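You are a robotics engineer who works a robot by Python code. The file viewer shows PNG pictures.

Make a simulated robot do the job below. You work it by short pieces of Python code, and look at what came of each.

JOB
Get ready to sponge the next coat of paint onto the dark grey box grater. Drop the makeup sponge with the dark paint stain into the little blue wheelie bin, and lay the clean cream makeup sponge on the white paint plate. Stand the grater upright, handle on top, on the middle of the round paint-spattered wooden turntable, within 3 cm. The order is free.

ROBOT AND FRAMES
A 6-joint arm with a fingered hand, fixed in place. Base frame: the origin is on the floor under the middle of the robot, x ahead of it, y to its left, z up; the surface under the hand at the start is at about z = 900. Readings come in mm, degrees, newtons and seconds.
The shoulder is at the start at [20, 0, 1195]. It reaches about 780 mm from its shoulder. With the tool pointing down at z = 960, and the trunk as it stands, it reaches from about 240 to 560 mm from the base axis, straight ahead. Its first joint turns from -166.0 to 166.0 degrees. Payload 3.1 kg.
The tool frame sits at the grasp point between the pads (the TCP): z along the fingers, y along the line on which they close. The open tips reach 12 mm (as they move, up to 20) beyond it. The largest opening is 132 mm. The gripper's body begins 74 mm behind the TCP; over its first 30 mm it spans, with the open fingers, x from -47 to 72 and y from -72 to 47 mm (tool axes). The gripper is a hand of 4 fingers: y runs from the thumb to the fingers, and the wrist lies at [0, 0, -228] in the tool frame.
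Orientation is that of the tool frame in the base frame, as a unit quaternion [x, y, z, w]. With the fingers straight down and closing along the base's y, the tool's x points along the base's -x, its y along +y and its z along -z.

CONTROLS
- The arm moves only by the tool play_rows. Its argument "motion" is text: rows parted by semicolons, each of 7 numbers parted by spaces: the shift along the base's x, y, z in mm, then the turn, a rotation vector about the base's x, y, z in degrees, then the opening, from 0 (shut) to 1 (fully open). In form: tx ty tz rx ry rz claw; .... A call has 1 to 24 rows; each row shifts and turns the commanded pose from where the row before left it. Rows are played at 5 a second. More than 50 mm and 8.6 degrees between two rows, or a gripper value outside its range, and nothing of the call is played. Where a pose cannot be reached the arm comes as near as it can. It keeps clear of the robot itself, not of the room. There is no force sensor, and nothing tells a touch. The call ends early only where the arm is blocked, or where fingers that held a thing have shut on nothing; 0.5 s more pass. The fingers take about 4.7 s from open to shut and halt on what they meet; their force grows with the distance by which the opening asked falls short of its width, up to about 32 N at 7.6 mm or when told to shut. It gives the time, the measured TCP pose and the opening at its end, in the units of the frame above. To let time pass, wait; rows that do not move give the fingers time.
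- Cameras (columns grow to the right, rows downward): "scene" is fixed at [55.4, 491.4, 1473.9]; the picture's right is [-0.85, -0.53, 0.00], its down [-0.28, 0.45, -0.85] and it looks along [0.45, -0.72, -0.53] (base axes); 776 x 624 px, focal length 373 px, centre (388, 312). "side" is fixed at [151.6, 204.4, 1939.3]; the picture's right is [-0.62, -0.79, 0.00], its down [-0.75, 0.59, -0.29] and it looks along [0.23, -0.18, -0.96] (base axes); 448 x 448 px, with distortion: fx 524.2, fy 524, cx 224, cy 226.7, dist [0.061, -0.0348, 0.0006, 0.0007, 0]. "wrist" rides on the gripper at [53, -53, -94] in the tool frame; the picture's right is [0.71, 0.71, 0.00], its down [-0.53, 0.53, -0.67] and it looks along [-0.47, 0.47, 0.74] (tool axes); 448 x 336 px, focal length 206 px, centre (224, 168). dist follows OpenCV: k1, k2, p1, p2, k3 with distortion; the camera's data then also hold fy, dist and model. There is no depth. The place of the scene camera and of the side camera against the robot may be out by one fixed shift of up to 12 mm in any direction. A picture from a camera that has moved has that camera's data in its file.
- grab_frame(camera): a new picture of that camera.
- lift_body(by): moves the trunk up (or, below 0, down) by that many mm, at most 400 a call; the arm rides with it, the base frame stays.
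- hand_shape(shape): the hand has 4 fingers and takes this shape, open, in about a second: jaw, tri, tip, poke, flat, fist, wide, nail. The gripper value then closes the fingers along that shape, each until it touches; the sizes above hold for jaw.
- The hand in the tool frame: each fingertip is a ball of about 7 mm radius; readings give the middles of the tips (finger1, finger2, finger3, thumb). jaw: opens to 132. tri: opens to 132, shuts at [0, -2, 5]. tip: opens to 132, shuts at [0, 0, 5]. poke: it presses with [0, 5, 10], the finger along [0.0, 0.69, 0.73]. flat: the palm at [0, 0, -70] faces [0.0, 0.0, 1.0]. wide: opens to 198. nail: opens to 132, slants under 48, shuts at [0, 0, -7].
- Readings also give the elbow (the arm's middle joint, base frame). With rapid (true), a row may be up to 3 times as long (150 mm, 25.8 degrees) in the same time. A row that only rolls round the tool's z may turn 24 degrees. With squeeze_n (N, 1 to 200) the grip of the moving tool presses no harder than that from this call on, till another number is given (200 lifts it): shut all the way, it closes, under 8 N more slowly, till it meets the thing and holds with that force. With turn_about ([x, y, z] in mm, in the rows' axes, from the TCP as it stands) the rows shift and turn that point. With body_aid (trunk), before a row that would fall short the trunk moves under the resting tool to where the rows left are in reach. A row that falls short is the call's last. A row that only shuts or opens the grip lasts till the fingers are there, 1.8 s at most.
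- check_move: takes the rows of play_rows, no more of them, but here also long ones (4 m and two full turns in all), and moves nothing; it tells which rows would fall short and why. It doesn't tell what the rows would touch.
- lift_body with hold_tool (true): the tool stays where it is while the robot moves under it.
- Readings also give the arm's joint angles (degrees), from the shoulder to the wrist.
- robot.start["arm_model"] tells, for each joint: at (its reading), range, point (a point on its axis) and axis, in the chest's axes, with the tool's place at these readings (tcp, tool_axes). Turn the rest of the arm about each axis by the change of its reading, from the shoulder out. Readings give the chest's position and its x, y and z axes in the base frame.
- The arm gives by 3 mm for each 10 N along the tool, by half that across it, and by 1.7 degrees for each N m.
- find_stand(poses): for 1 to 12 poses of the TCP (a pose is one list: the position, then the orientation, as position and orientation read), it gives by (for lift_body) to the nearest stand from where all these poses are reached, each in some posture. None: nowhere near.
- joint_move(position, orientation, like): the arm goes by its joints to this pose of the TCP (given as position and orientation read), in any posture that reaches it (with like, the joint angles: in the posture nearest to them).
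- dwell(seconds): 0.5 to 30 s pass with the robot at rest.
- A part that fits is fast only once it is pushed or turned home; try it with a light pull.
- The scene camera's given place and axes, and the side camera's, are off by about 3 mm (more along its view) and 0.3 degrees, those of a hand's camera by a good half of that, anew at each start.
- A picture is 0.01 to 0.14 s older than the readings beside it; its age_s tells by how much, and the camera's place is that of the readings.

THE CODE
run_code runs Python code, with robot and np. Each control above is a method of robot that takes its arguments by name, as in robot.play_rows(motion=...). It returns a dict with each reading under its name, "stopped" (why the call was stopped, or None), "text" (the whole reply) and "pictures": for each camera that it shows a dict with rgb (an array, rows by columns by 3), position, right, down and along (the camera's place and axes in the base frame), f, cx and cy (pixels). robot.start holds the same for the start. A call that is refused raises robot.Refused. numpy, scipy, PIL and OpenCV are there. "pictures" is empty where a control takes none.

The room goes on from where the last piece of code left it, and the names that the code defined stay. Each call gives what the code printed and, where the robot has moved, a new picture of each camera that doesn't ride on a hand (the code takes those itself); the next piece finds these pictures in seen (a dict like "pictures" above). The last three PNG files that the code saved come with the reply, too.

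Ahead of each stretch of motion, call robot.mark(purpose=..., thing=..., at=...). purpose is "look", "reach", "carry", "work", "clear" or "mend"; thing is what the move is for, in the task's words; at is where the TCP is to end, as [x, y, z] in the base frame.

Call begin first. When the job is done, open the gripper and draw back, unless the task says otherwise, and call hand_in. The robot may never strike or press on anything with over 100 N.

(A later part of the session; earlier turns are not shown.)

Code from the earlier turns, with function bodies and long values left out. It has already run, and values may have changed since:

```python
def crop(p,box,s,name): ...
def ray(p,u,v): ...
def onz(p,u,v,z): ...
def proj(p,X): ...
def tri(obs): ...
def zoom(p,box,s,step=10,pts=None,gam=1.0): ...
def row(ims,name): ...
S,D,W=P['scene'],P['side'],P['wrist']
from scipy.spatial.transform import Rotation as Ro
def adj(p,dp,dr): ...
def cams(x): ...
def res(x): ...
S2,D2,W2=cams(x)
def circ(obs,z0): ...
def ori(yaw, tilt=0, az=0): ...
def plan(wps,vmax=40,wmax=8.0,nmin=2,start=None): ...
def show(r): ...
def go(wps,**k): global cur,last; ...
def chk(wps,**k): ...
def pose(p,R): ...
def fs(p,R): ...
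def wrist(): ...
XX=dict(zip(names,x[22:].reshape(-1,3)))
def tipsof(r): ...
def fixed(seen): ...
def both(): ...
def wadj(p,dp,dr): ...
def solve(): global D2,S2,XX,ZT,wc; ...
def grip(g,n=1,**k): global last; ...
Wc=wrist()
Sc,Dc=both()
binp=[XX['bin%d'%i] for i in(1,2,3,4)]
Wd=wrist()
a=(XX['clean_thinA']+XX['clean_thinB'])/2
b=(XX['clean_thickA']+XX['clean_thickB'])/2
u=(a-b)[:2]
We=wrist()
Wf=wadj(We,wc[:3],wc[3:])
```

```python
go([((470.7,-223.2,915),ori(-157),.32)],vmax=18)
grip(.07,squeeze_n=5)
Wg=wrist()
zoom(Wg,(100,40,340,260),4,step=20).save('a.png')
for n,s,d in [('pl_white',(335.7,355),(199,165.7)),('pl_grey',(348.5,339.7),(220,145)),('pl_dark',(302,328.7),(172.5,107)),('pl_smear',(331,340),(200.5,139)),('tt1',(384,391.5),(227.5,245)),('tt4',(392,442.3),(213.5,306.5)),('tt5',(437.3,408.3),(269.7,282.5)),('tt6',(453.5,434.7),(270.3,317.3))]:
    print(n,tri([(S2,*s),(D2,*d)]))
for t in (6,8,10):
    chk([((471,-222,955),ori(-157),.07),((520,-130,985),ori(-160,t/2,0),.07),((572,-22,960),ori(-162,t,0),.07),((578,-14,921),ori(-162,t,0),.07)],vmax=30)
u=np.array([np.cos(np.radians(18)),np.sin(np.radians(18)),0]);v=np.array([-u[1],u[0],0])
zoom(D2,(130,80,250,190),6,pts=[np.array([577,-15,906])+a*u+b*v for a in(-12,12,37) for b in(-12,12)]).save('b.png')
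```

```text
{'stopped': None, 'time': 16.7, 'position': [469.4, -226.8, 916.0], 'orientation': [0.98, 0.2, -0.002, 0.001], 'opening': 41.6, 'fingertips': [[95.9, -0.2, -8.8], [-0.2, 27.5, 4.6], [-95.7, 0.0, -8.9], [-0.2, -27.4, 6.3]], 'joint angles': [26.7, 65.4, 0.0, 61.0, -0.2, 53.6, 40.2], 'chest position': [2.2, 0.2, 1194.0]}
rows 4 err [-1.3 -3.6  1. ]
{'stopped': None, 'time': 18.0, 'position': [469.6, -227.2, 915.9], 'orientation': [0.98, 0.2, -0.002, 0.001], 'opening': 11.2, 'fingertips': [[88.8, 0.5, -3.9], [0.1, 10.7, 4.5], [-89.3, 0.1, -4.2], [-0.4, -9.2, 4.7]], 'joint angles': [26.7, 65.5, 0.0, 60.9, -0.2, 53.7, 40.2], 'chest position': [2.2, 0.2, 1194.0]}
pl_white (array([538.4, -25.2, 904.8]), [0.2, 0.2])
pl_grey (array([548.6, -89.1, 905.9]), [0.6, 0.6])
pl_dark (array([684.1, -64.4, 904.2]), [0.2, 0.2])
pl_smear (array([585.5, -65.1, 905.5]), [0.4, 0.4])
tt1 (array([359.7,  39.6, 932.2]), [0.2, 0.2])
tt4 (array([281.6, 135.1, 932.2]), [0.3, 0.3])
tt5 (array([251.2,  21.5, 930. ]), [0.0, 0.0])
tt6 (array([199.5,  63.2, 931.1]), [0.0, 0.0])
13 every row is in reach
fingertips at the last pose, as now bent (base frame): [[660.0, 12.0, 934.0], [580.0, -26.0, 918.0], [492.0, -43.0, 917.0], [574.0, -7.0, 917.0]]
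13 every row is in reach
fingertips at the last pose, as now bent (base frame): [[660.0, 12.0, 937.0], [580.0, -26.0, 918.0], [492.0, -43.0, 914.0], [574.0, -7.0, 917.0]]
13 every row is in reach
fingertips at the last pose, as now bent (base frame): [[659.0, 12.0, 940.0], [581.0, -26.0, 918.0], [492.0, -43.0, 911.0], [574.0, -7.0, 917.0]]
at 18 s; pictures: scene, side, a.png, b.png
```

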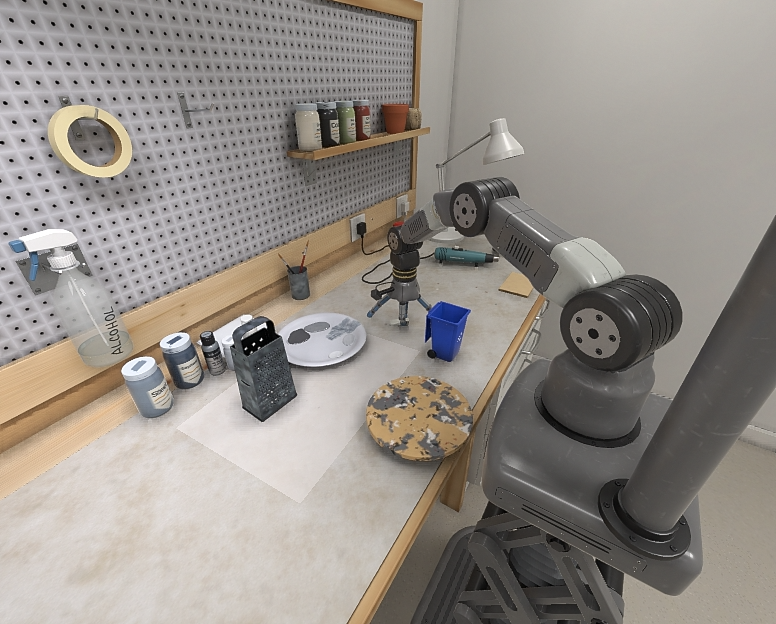

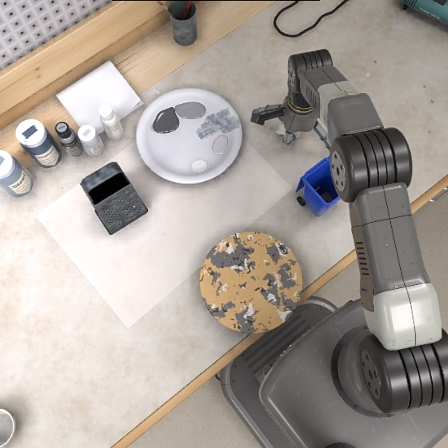

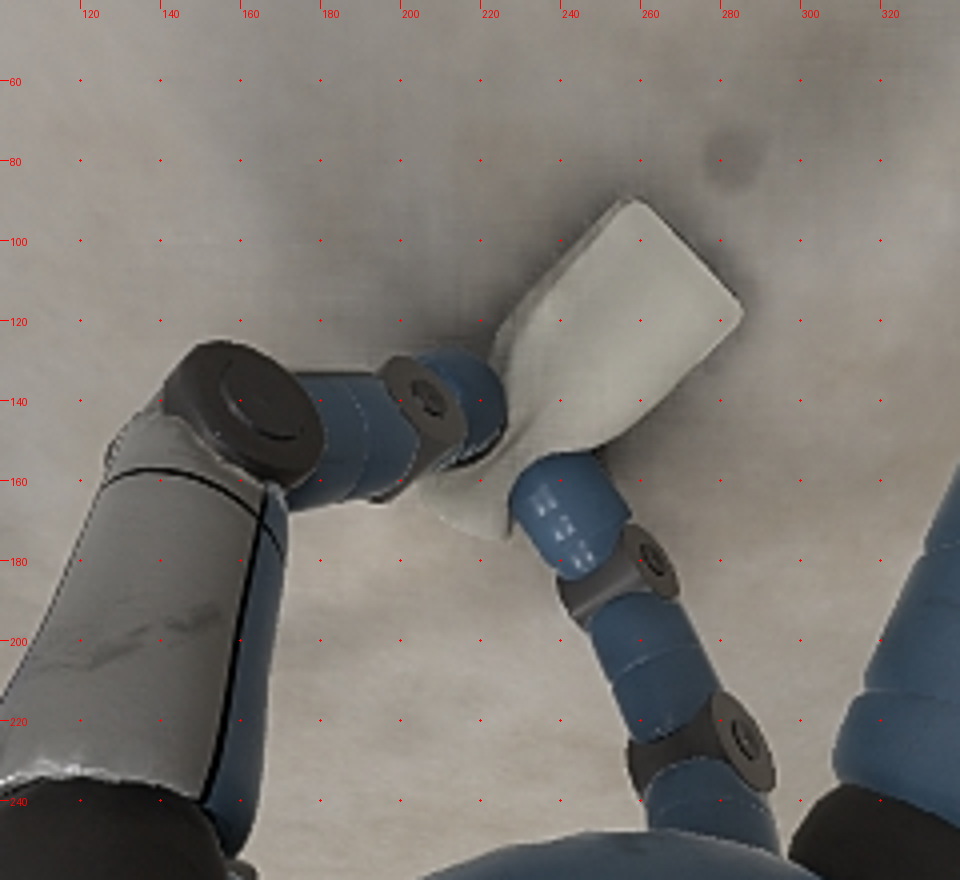

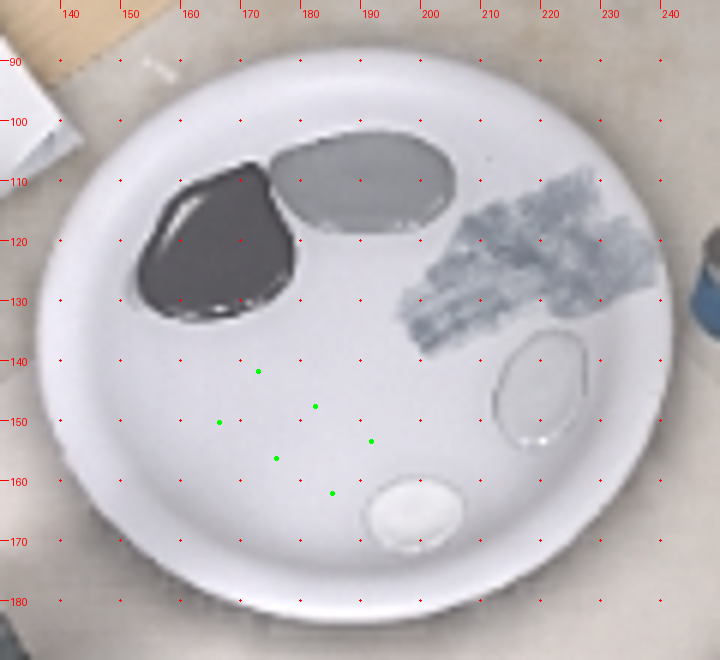

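```python
robot.mark(purpose='carry',thing='clean cream makeup sponge',at=[573,-3,920])
wps=[((473,-220,950),ori(-157),.07),((525,-125,985),ori(-182,3.5,0),.07),((568,-12,968),ori(-207,7,0),.07),((574,-1,945),ori(-210,7,0),.07)]
chk(wps,vmax=30)
go(wps,vmax=30)
Wh=wadj(wrist(),wc[:3],wc[3:]);Sh,Dh=both();print(tipsof(last).round(1))
u=np.array([np.cos(np.radians(-30)),np.sin(np.radians(-30)),0]);v=np.array([-u[1],u[0],0])
fp=[np.array([573,-3,904.5])+a*u+b*v for a in(-12,12,37) for b in(-12,12)]
row([zoom(Wh,(0,0,448,336),2,step=40,pts=fp),zoom(Sh,(260,270,380,390),6,pts=fp)],'a.png')
print(circ([(D2,190,87.7),(D2,136.2,136),(D2,242.2,133),(D2,188,184),(S2,325,312.7),(S2,366.3,334),(S2,313,366.7)],925))
```

```text
12 every row is in reach
fingertips at the last pose, as now bent (base frame): [[649.0, -47.0, 959.0], [568.0, -12.0, 941.0], [495.0, 42.0, 940.0], [577.0, 6.0, 942.0]]
{'stopped': None, 'time': 20.9, 'position': [573.0, -1.7, 946.2], 'orientation': [0.965, -0.256, 0.056, -0.018], 'opening': 10.6, 'fingertips': [[79.2, -0.1, 1.9], [0.3, 9.7, 3.0], [-79.1, -0.6, 1.4], [-0.4, -6.3, 2.5]], 'joint angles': [0.6, 68.0, 0.0, 49.0, 0.5, 56.1, 119.0], 'chest position': [2.5, 2.2, 1193.4]}
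rows 12 err [-1.  -0.7  1.2]
[[641.6 -40.9 952.1]
 [568.8 -10.3 942.6]
 [505.2  38.1 937. ]
 [576.    4.  944.1]]
(array([602.9, -49.4, 112.4, 918.1]), array([-0.2, -0.3,  0.2, -0.1,  0.4, -0.5,  0.4]))
at 21 s; pictures: scene, side, a.png
```

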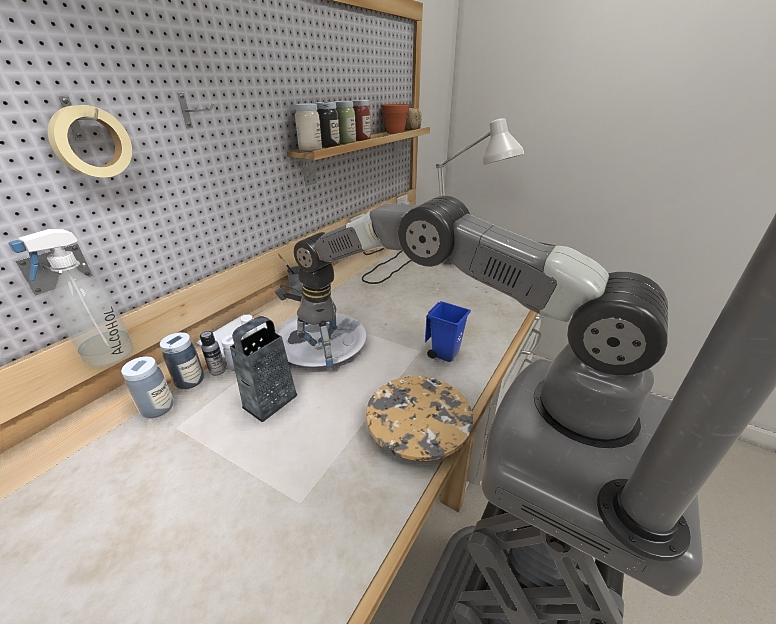

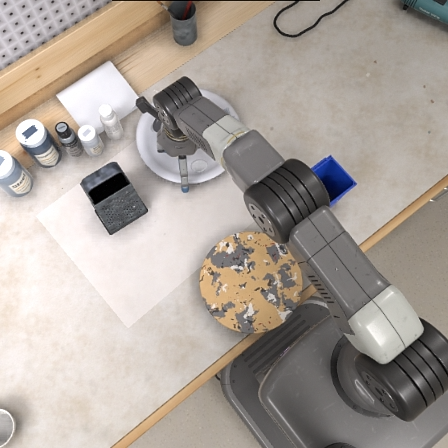

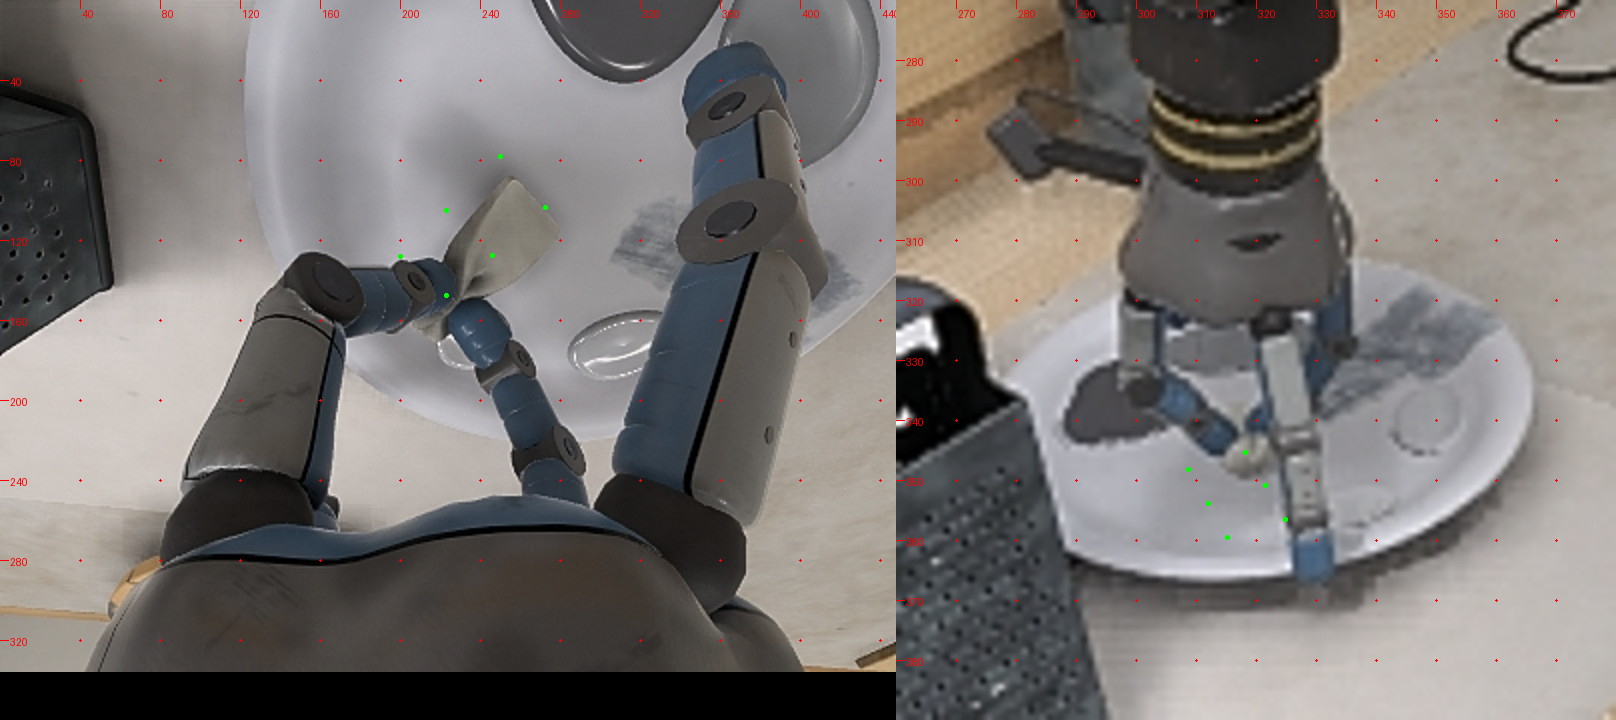

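```python
go([((574,-1,919),ori(-210,7,0),.07)],vmax=10)
robot.mark(purpose='clear',thing='clean cream makeup sponge',at=[573,-2,920])
grip(.27)
Wi=wadj(wrist(),wc[:3],wc[3:]);Si,Di=both();print(tipsof(last).round(1))
row([zoom(Wi,(0,0,448,336),2,step=40,pts=fp+[XX['gr_b1']]),zoom(Si,(260,270,380,390),6)],'a.png')
for n,c,q in[('b3',S2,(242,407.5)),('b4',wadj(W,wc[:3],wc[3:]),(226.8,146.5)),('b1h',Wh,(56.5,143.5)),('b4h',Wh,(47,59))]:print(n,onz(c,*q,902).round(1))
print(np.mean([XX['gr_t%d'%i] for i in(1,2,3,4)],0))
print(circ([(D2,250,231.3),(D2,199.5,283),(D2,302.5,285),(D2,251,333.3),(D2,214,247),(D2,287,247),(D2,286,320),(D2,214.5,319),(S2,413,376),(S2,366.2,413),(S2,473,420),(S2,425,457.5)],935))
for z in (1085,1090,1095):
    print(z,[onz(D2,*q,z).round(0) for q in[(97,168.5),(104,181.5)]],[onz(S2,*q,z).round(0) for q in[(247,321.8),(254,327)]])
```

```text
{'stopped': None, 'time': 22.0, 'position': [573.3, -1.8, 918.6], 'orientation': [0.965, -0.255, 0.056, -0.018], 'opening': 11.0, 'fingertips': [[79.2, -0.1, 1.9], [0.3, 9.7, 3.0], [-79.1, -0.6, 1.4], [-0.4, -6.3, 2.5]], 'joint angles': [0.4, 72.0, 0.0, 46.9, 0.5, 54.3, 119.1], 'chest position': [2.4, 2.2, 1193.4]}
rows 4 err [-0.7 -0.8 -0.4]
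{'stopped': None, 'time': 23.3, 'position': [573.3, -1.8, 918.4], 'orientation': [0.965, -0.255, 0.056, -0.018], 'opening': 36.7, 'fingertips': [[97.0, 0.5, -9.3], [0.0, 24.8, 5.0], [-91.0, 0.3, -5.0], [-0.6, -25.0, 5.3]], 'joint angles': [0.4, 71.9, 0.0, 47.0, 0.5, 54.2, 119.1], 'chest position': [2.6, 2.2, 1193.4]}
[[655.7 -50.2 937.2]
 [561.7 -23.3 911.9]
 [494.   42.9 914.3]
 [585.7  20.3 914.7]]
b3 [593.9 203.4 902. ]
b4 [586.2 115.1 902. ]
b1h [527.2 118.8 902. ]
b4h [589.2 113.4 902. ]
[ 558.02843449  161.16386246 1054.30629787]
(array([275.7,  48.6,  99.2, 931.1]), array([ 0.7, -0.4,  0.2, -0.5, -0.9, -0.2, -0.7,  1.1,  0.3,  0.1,  0.1,
        0.4]))
1085 [array([ 576.,  158., 1085.]), array([ 549.,  162., 1085.])] [array([ 582.,  154., 1085.]), array([ 558.,  159., 1085.])]
1090 [array([ 573.,  158., 1090.]), array([ 546.,  163., 1090.])] [array([ 576.,  159., 1090.]), array([ 552.,  163., 1090.])]
1095 [array([ 571.,  159., 1095.]), array([ 544.,  163., 1095.])] [array([ 569.,  163., 1095.]), array([ 545.,  168., 1095.])]
at 23 s; pictures: scene, side, a.png
```

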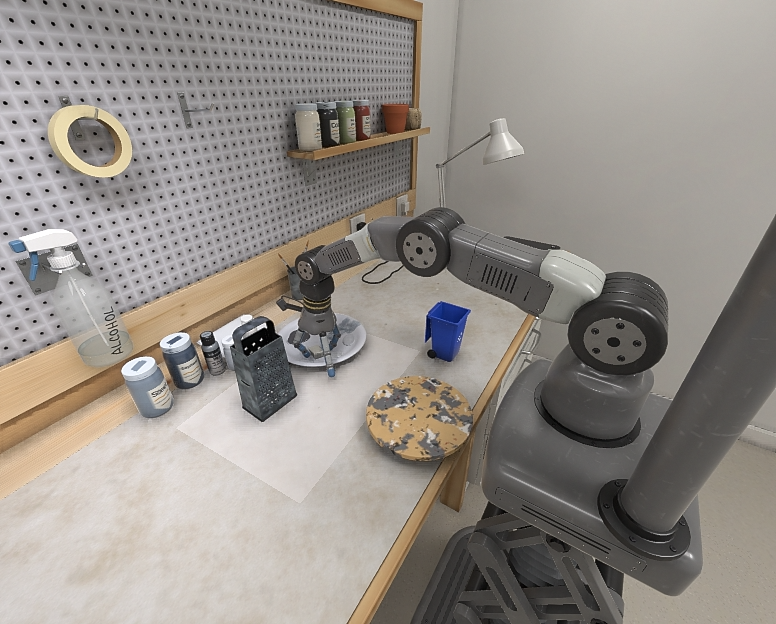

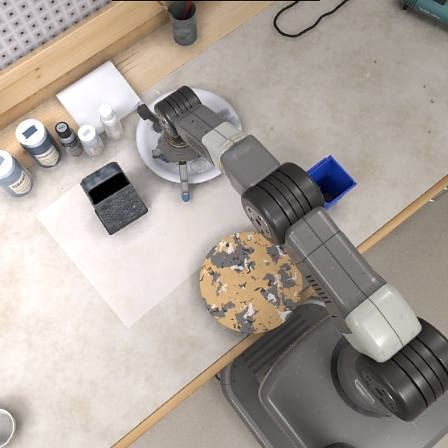

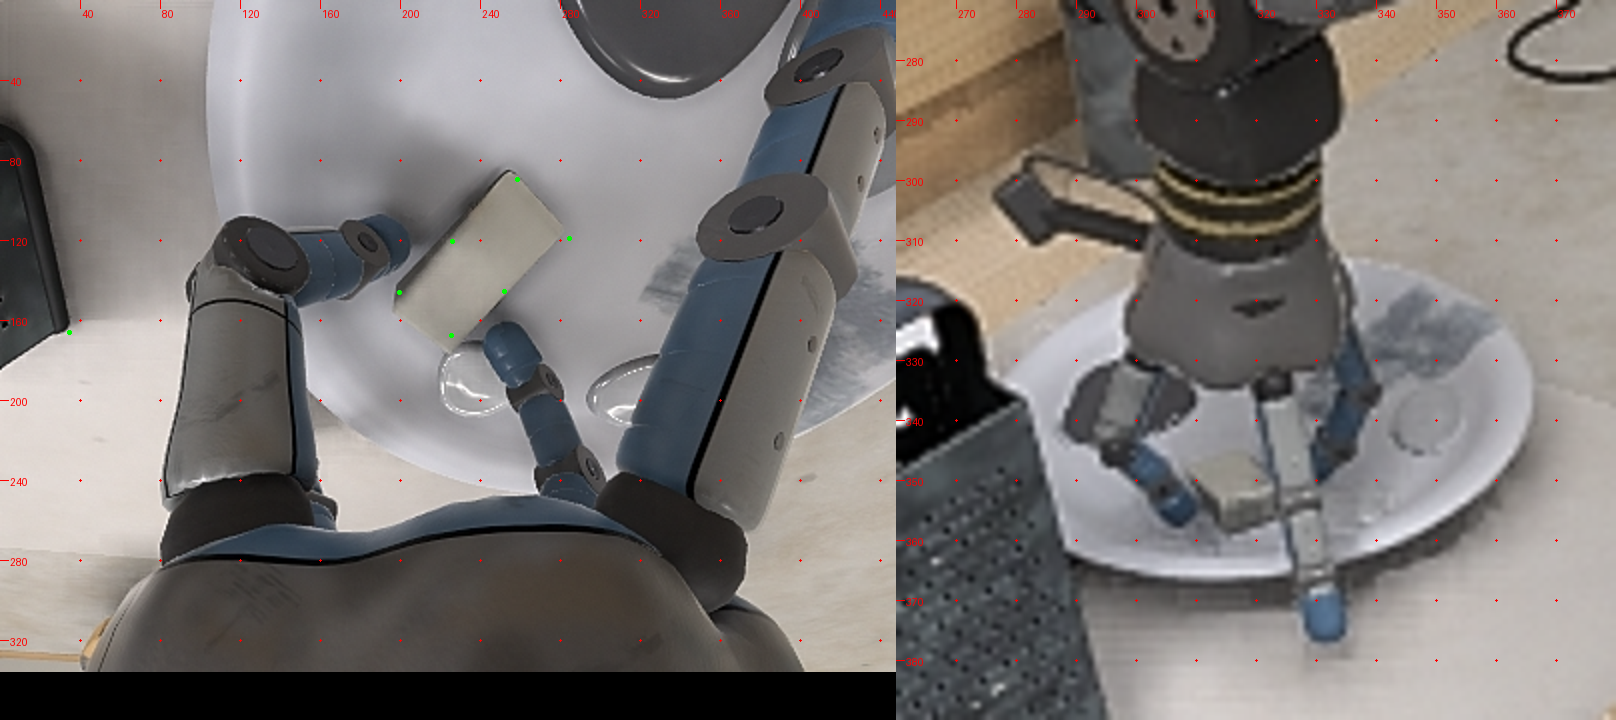

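```python
wps=[((571,-1,965),ori(-210,7,0),.27),((556,12,1085),ori(-204,10,0),.6),((548,70,1128),ori(-194,11,-2),.85),((547,162,1122),ori(-184,11,-4),1)]
rows,_,pp=plan(wps+[((559.5,162,1040),ori(-184,8,-4),.8)],vmax=32)
c=robot.check_move(motion=';'.join(rows))['text'];print(c)
if c.startswith('every row'):
    robot.mark(purpose='reach',thing='dark grey box grater',at=[558.5,161,1040])
    go(wps,vmax=32,squeeze_n=18)
    last=robot.hand_shape(shape='jaw');show(last)
    Wj=wadj(wrist(),wc[:3],wc[3:]);Sj,Dj=both()
    gp=[XX[k] for k in XX if k.startswith('gr_')]
    row([zoom(Wj,(0,0,448,336),2.4,step=20,pts=gp,gam=.6),zoom(Sj,(190,220,330,430),4,step=20,pts=tipsof(last))],'a.png')
```

```text
every row is in reach
fingertips at the last pose, as now bent (base frame): [[652.0, 154.0, 1063.0], [557.0, 136.0, 1036.0], [467.0, 167.0, 1033.0], [560.0, 186.0, 1036.0]]
{'stopped': None, 'time': 26.5, 'position': [546.5, 160.9, 1121.3], 'orientation': [0.995, -0.036, 0.094, 0.004], 'opening': 132.1, 'fingertips': [[97.0, 0.5, -9.3], [0.4, 74.0, 3.9], [-93.0, 0.4, -6.9], [-0.9, -71.5, 5.8]], 'joint angles': [-18.8, 51.6, 0.0, 43.8, -4.4, 74.6, 113.8], 'chest position': [2.3, 2.7, 1193.4]}
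rows 12 err [-0.5 -1.1 -0.7]
{'stopped': None, 'time': 27.4, 'position': [546.6, 160.8, 1121.2], 'orientation': [0.995, -0.036, 0.094, 0.004], 'opening': 132.0, 'fingertips': [[73.0, 0.6, 4.8], [0.4, 74.0, 3.9], [-72.7, -0.2, 5.1], [0.5, -73.4, 5.6]], 'joint angles': [-18.8, 51.6, 0.0, 43.9, -4.4, 74.6, 113.8], 'chest position': [2.4, 2.7, 1193.4]}
at 27 s; pictures: scene, side, a.png
```

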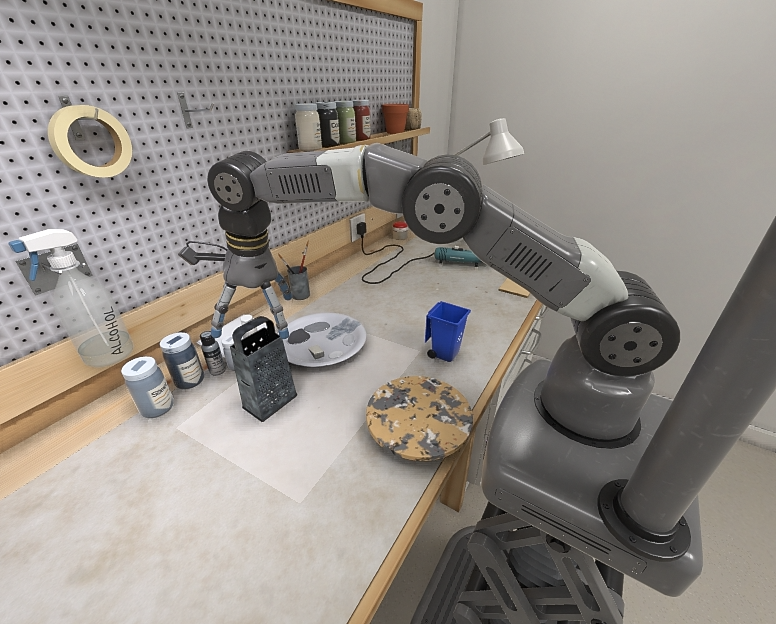

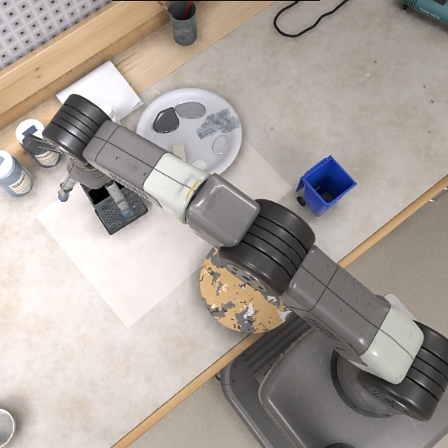

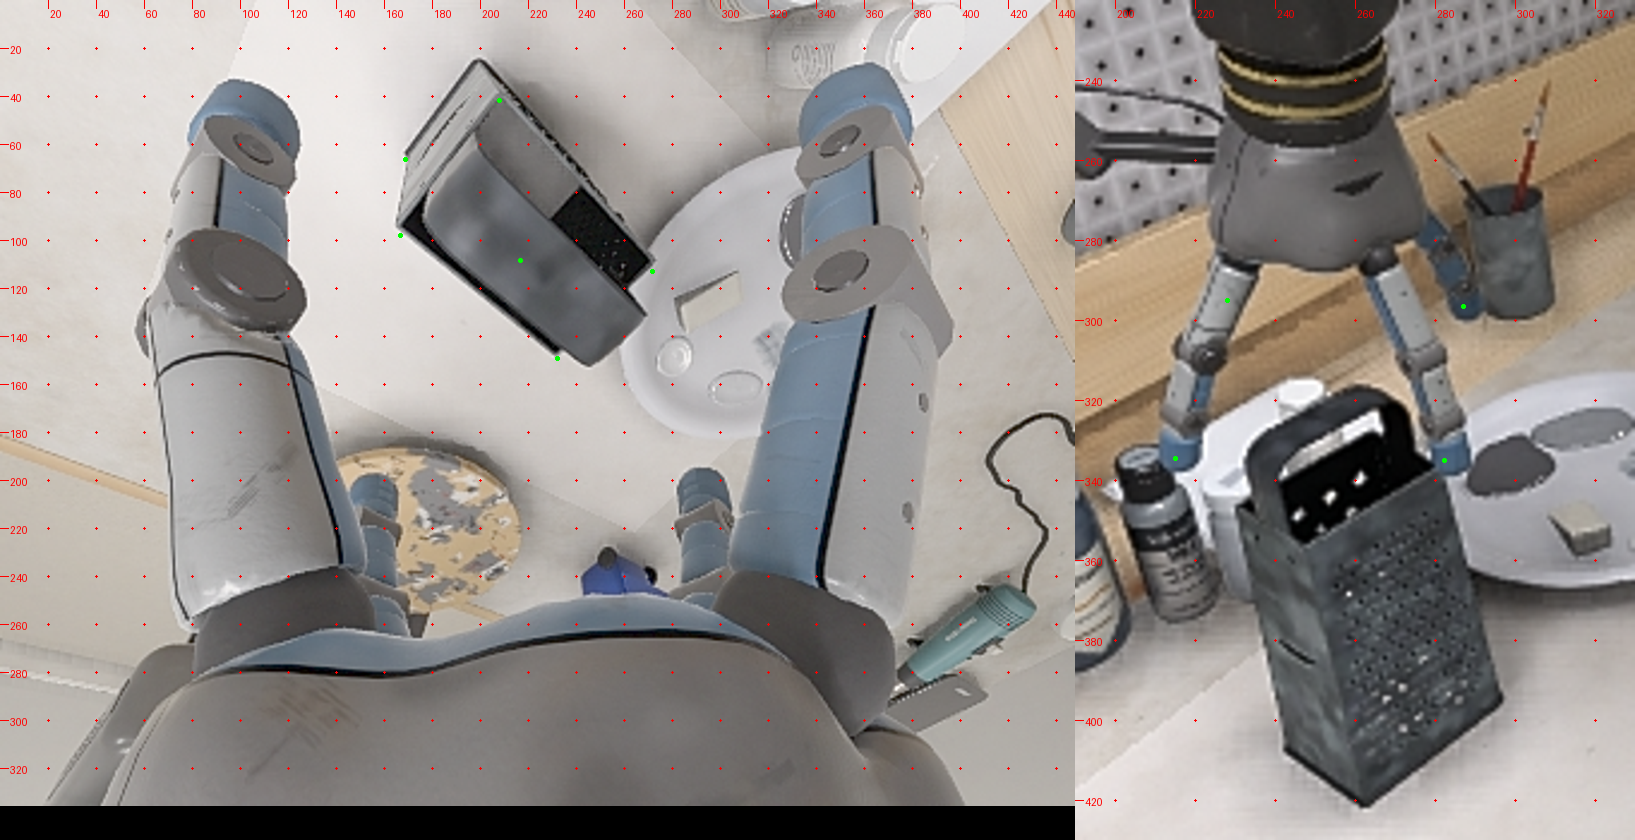

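```python
wps=[((554,162.5,1078),ori(-184,9,-4),.92),((559,163,1039),ori(-184,7,-4),.78)]
rows,_,pp=plan(wps,vmax=20);c=robot.check_move(motion=';'.join(rows))['text'];print(c)
if c.startswith('every row'):
    go(wps,vmax=20)
    Wk=wadj(wrist(),wc[:3],wc[3:])
    grip(0,n=2,squeeze_n=18)
    Wl=wadj(wrist(),wc[:3],wc[3:]);Sl,Dl=both();print(tipsof(last).round(1))
    row([zoom(Wk,(0,0,448,336),1.8,step=40,pts=gp,gam=.6),zoom(Wl,(0,0,448,336),1.8,step=40,pts=gp,gam=.6)],'a.png')
    row([zoom(Sl,(190,270,330,440),5,step=20,pts=gp,gam=.7),zoom(Dl,(50,130,180,260),6,step=20,pts=gp,gam=.7)],'b.png')
```

```text
every row is in reach
fingertips at the last pose, as now bent (base frame): [[630.0, 157.0, 1043.0], [553.0, 89.0, 1034.0], [486.0, 167.0, 1026.0], [563.0, 235.0, 1034.0]]
{'stopped': None, 'time': 29.2, 'position': [558.2, 162.0, 1038.0], 'orientation': [0.998, -0.035, 0.059, 0.0], 'opening': 98.4, 'fingertips': [[49.1, 0.5, 5.9], [0.6, 50.2, 6.0], [-50.6, -0.2, 7.1], [0.6, -52.7, 5.8]], 'joint angles': [-17.6, 64.3, 0.0, 36.3, -2.4, 73.0, 112.2], 'chest position': [2.4, 2.7, 1193.4]}
rows 6 err [-0.8 -1.  -1. ]
{'stopped': None, 'time': 31.4, 'position': [557.9, 162.2, 1037.9], 'orientation': [0.998, -0.035, 0.059, 0.0], 'opening': 64.7, 'fingertips': [[29.7, 0.4, 4.5], [-0.2, 41.3, 5.5], [-30.8, 0.5, 5.8], [0.1, -43.9, 4.7]], 'joint angles': [-17.6, 64.1, 0.0, 36.5, -2.3, 72.9, 112.2], 'chest position': [2.6, 2.7, 1193.4]}
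[[ 587.8  159.7 1036.9]
 [ 555.5  121.  1032.2]
 [ 528.   163.8 1028.5]
 [ 561.6  206.  1033.4]]
at 31 s; pictures: scene, side, a.png, b.png
```

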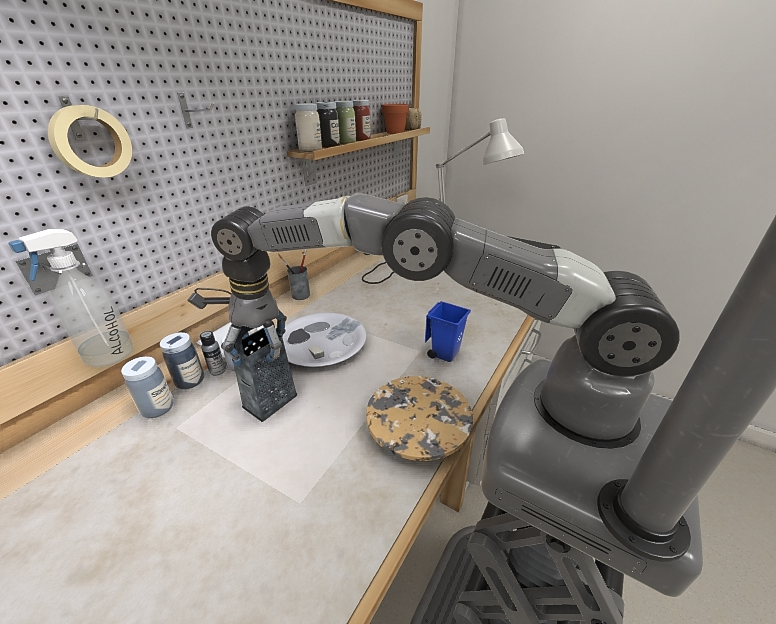

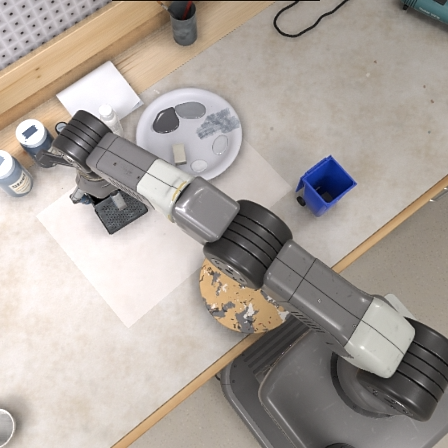

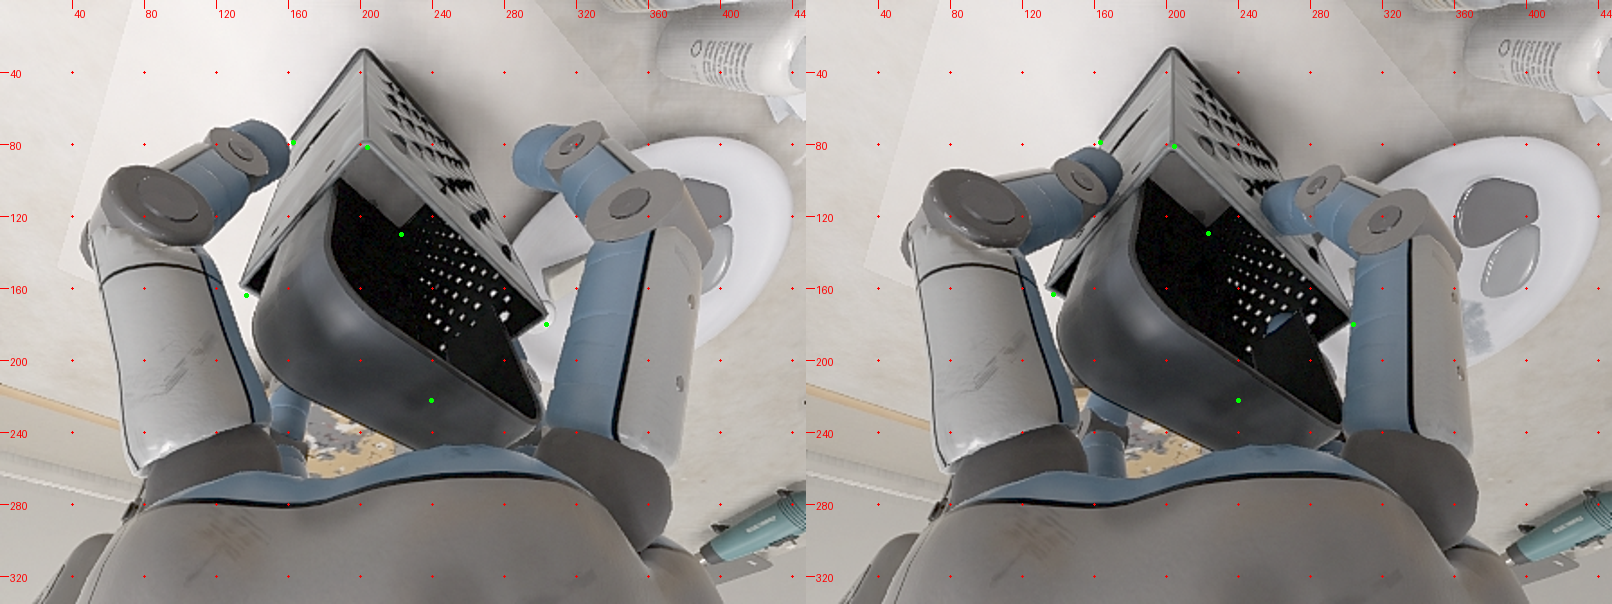

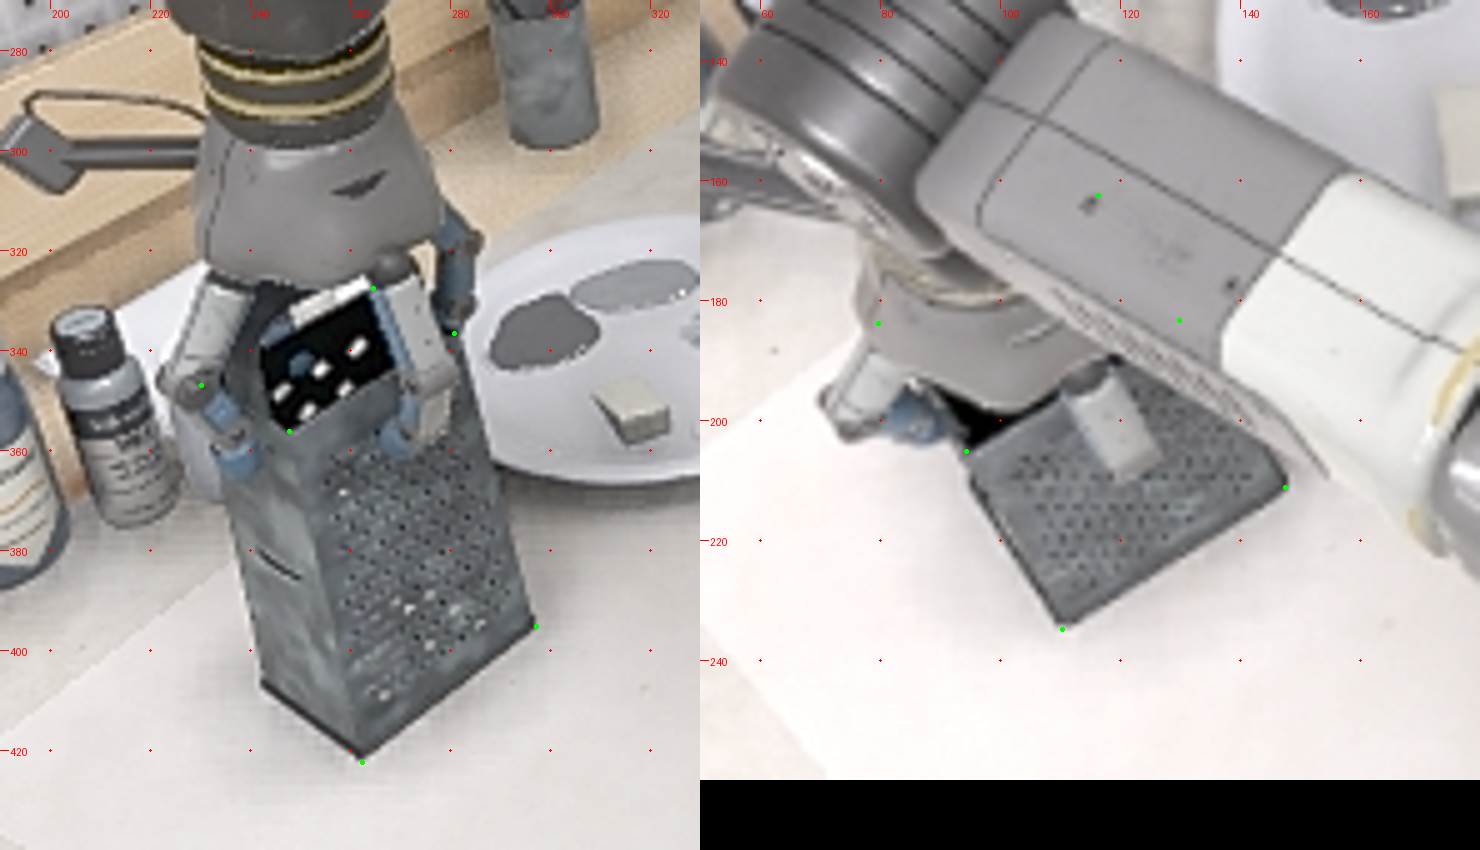

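```python
Rg=ori(-184,7,-4)
wps=[((556,162,1062),Rg,0),((515,146,1104),Rg,0),((400,100,1116),Rg,0),((295,57,1110),Rg,0),((276.5,50.5,1086),Rg,0)]
rows,_,pp=plan(wps+[((276.5,50.5,1067),Rg,0)],vmax=24);c=robot.check_move(motion=';'.join(rows))['text'];print(c)
if c.startswith('every row'):
    robot.mark(purpose='carry',thing='dark grey box grater',at=[276,49,1068])
    go(wps,vmax=24)
    Wm=wadj(wrist(),wc[:3],wc[3:]);Sm,Dm=both();print(tipsof(last).round(1))
    gp=[XX[k] for k in XX if k.startswith('gr_')]+[np.array([593.9,203.4,902]),np.array([588,114,902])]
    d=np.array(last['position'])-[557.9,162.2,1037.9];g2=[q+d for q in gp]
    row([zoom(Wl,(0,0,448,336),1.8,step=40,pts=gp,gam=.6),zoom(Wm,(0,0,448,336),1.8,step=40,pts=g2,gam=.6)],'a.png')
    row([zoom(Sm,(350,290,500,470),5,step=20,pts=g2,gam=.7),zoom(Dm,(180,210,320,350),6,step=20,pts=g2,gam=.7)],'b.png')
```

```text
every row is in reach
fingertips at the last pose, as now bent (base frame): [[305.0, 47.0, 1066.0], [273.0, 8.0, 1063.0], [245.0, 51.0, 1059.0], [279.0, 93.0, 1063.0]]
{'stopped': None, 'time': 35.4, 'position': [276.0, 49.0, 1085.4], 'orientation': [0.998, -0.036, 0.06, 0.0], 'opening': 64.7, 'fingertips': [[29.7, 0.4, 4.5], [-0.2, 41.3, 5.5], [-30.8, 0.5, 5.8], [0.1, -43.9, 4.7]], 'joint angles': [-12.0, -4.5, 0.0, 137.1, -2.5, 40.8, 107.9], 'chest position': [1.4, 0.7, 1194.5]}
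rows 15 err [-0.5 -1.5 -0.6]
[[ 305.9   46.4 1084.5]
 [ 273.5    7.8 1079.7]
 [ 246.2   50.7 1076. ]
 [ 279.8   92.8 1080.9]]
at 35 s; pictures: scene, side, a.png, b.png
```

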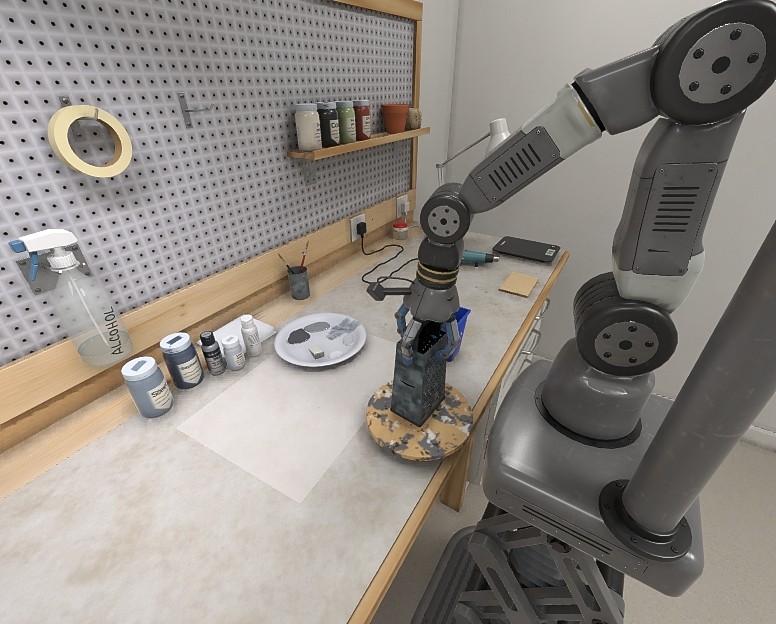

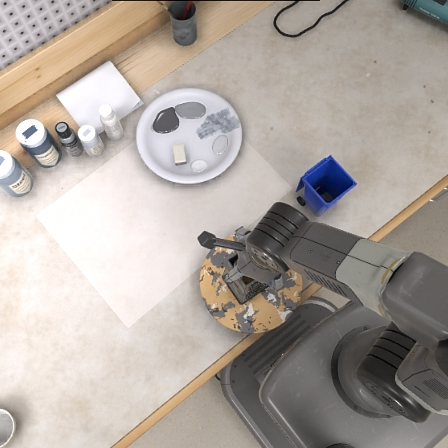

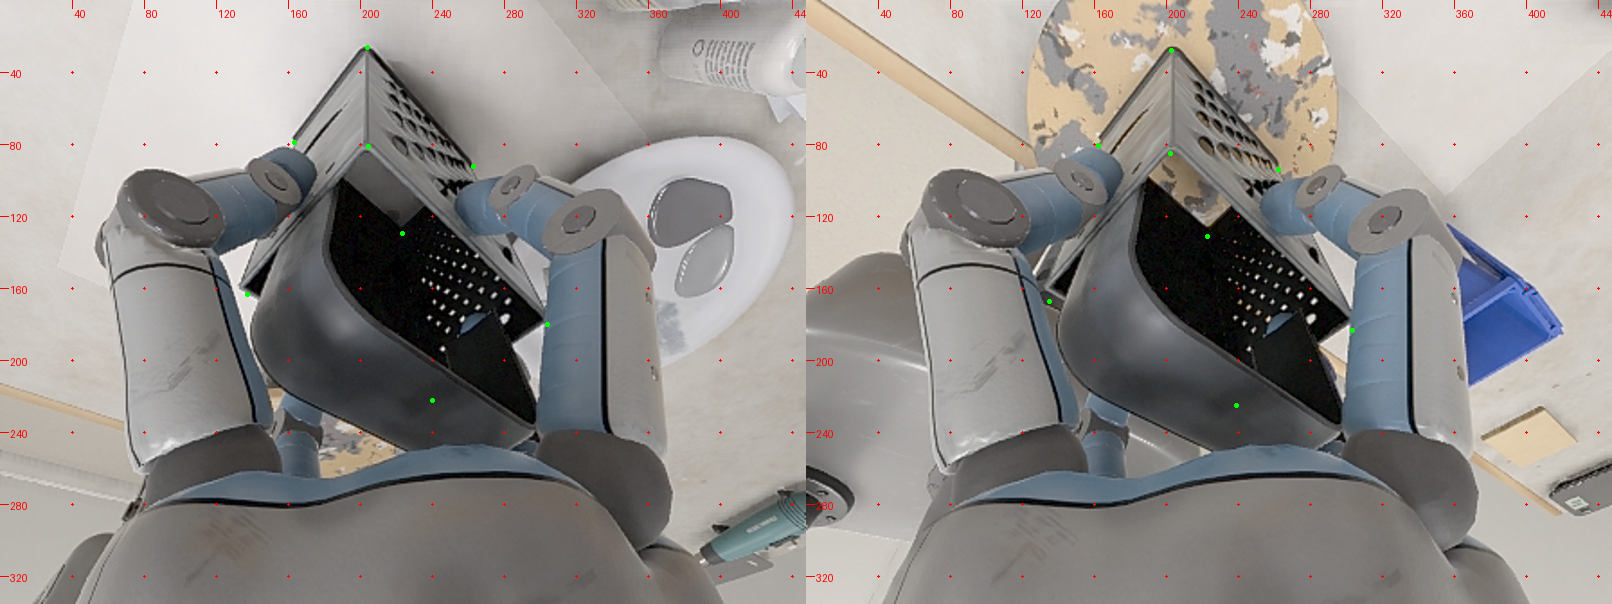

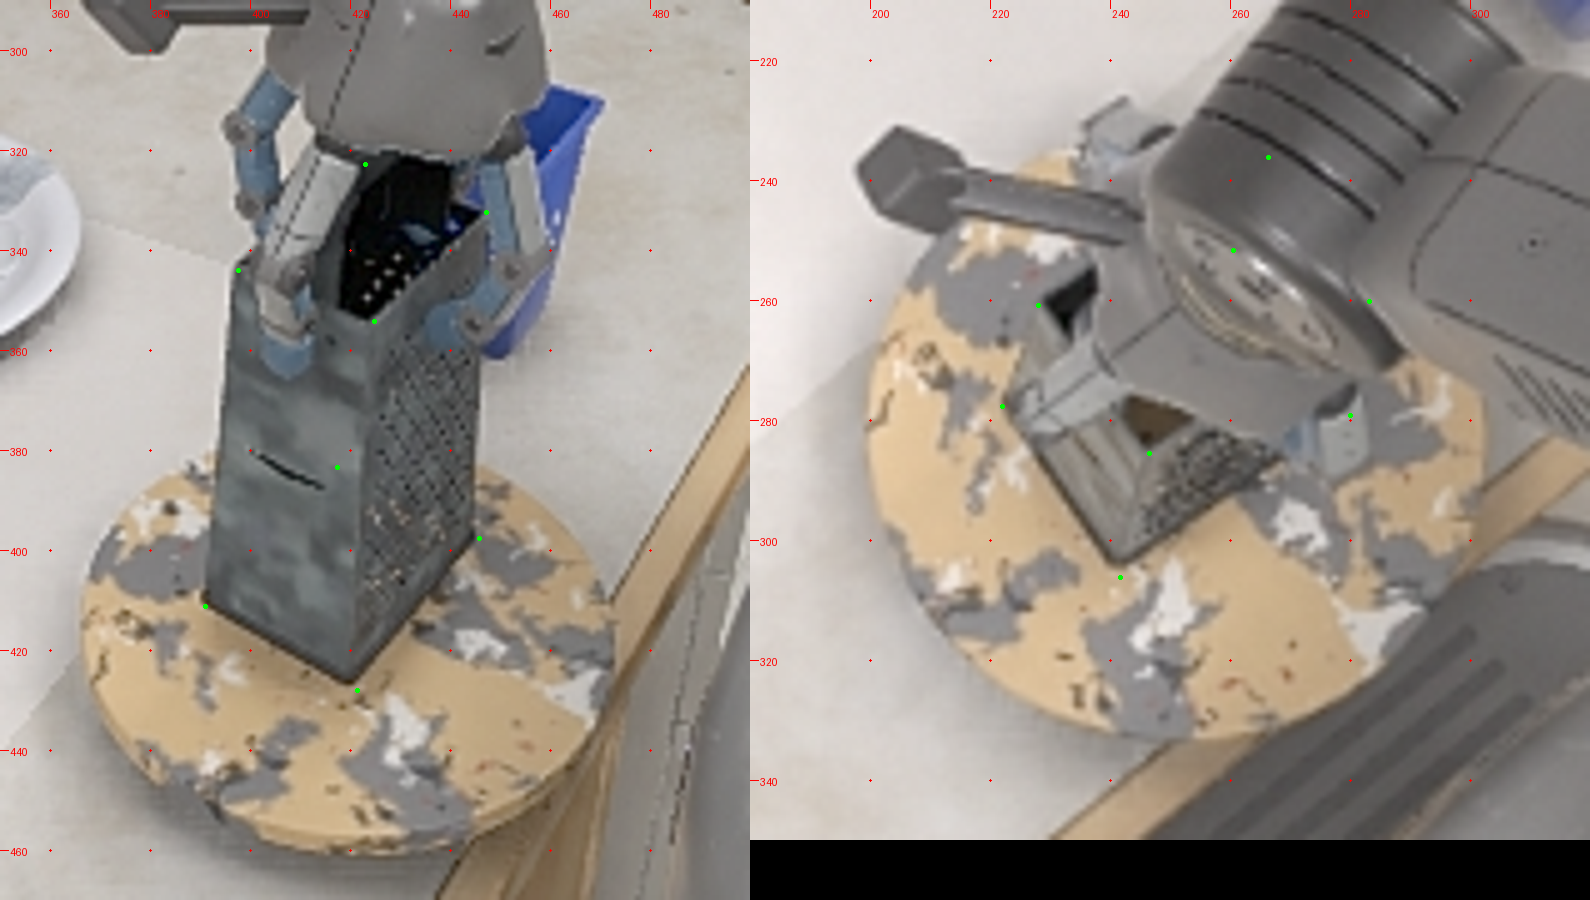

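```python
go([((276,50.5,1067),Rg,0)],vmax=6)
Wn=wadj(wrist(),wc[:3],wc[3:]);Sn,Dn=both()
d=np.array(last['position'])-[557.9,162.2,1037.9];g2=[q+d for q in gp]
row([zoom(Wm,(130,0,310,130),4.5,step=20,gam=.7),zoom(Wn,(130,0,310,130),4.5,step=20,gam=.7)],'a.png')
row([zoom(Sn,(370,370,470,460),8,step=10,gam=.7),zoom(Dn,(205,250,295,330),8,step=10,gam=.7)],'b.png')
print(Wm['position'],Wn['position'])
```

```text
{'stopped': None, 'time': 36.4, 'position': [276.4, 48.2, 1068.3], 'orientation': [0.998, -0.035, 0.06, 0.0], 'opening': 64.8, 'fingertips': [[29.7, 0.4, 4.5], [-0.2, 41.3, 5.5], [-30.8, 0.5, 5.8], [0.1, -43.9, 4.7]], 'joint angles': [-12.0, -1.9, 0.0, 138.9, -2.8, 36.5, 108.2], 'chest position': [1.6, 0.8, 1194.5]}
rows 4 err [ 0.4 -2.3  1.3]
[ 322.04715761   97.2470839  1184.49697594] [ 322.24657648   97.54715104 1166.29797865]
at 36 s; pictures: scene, side, a.png, b.png
```

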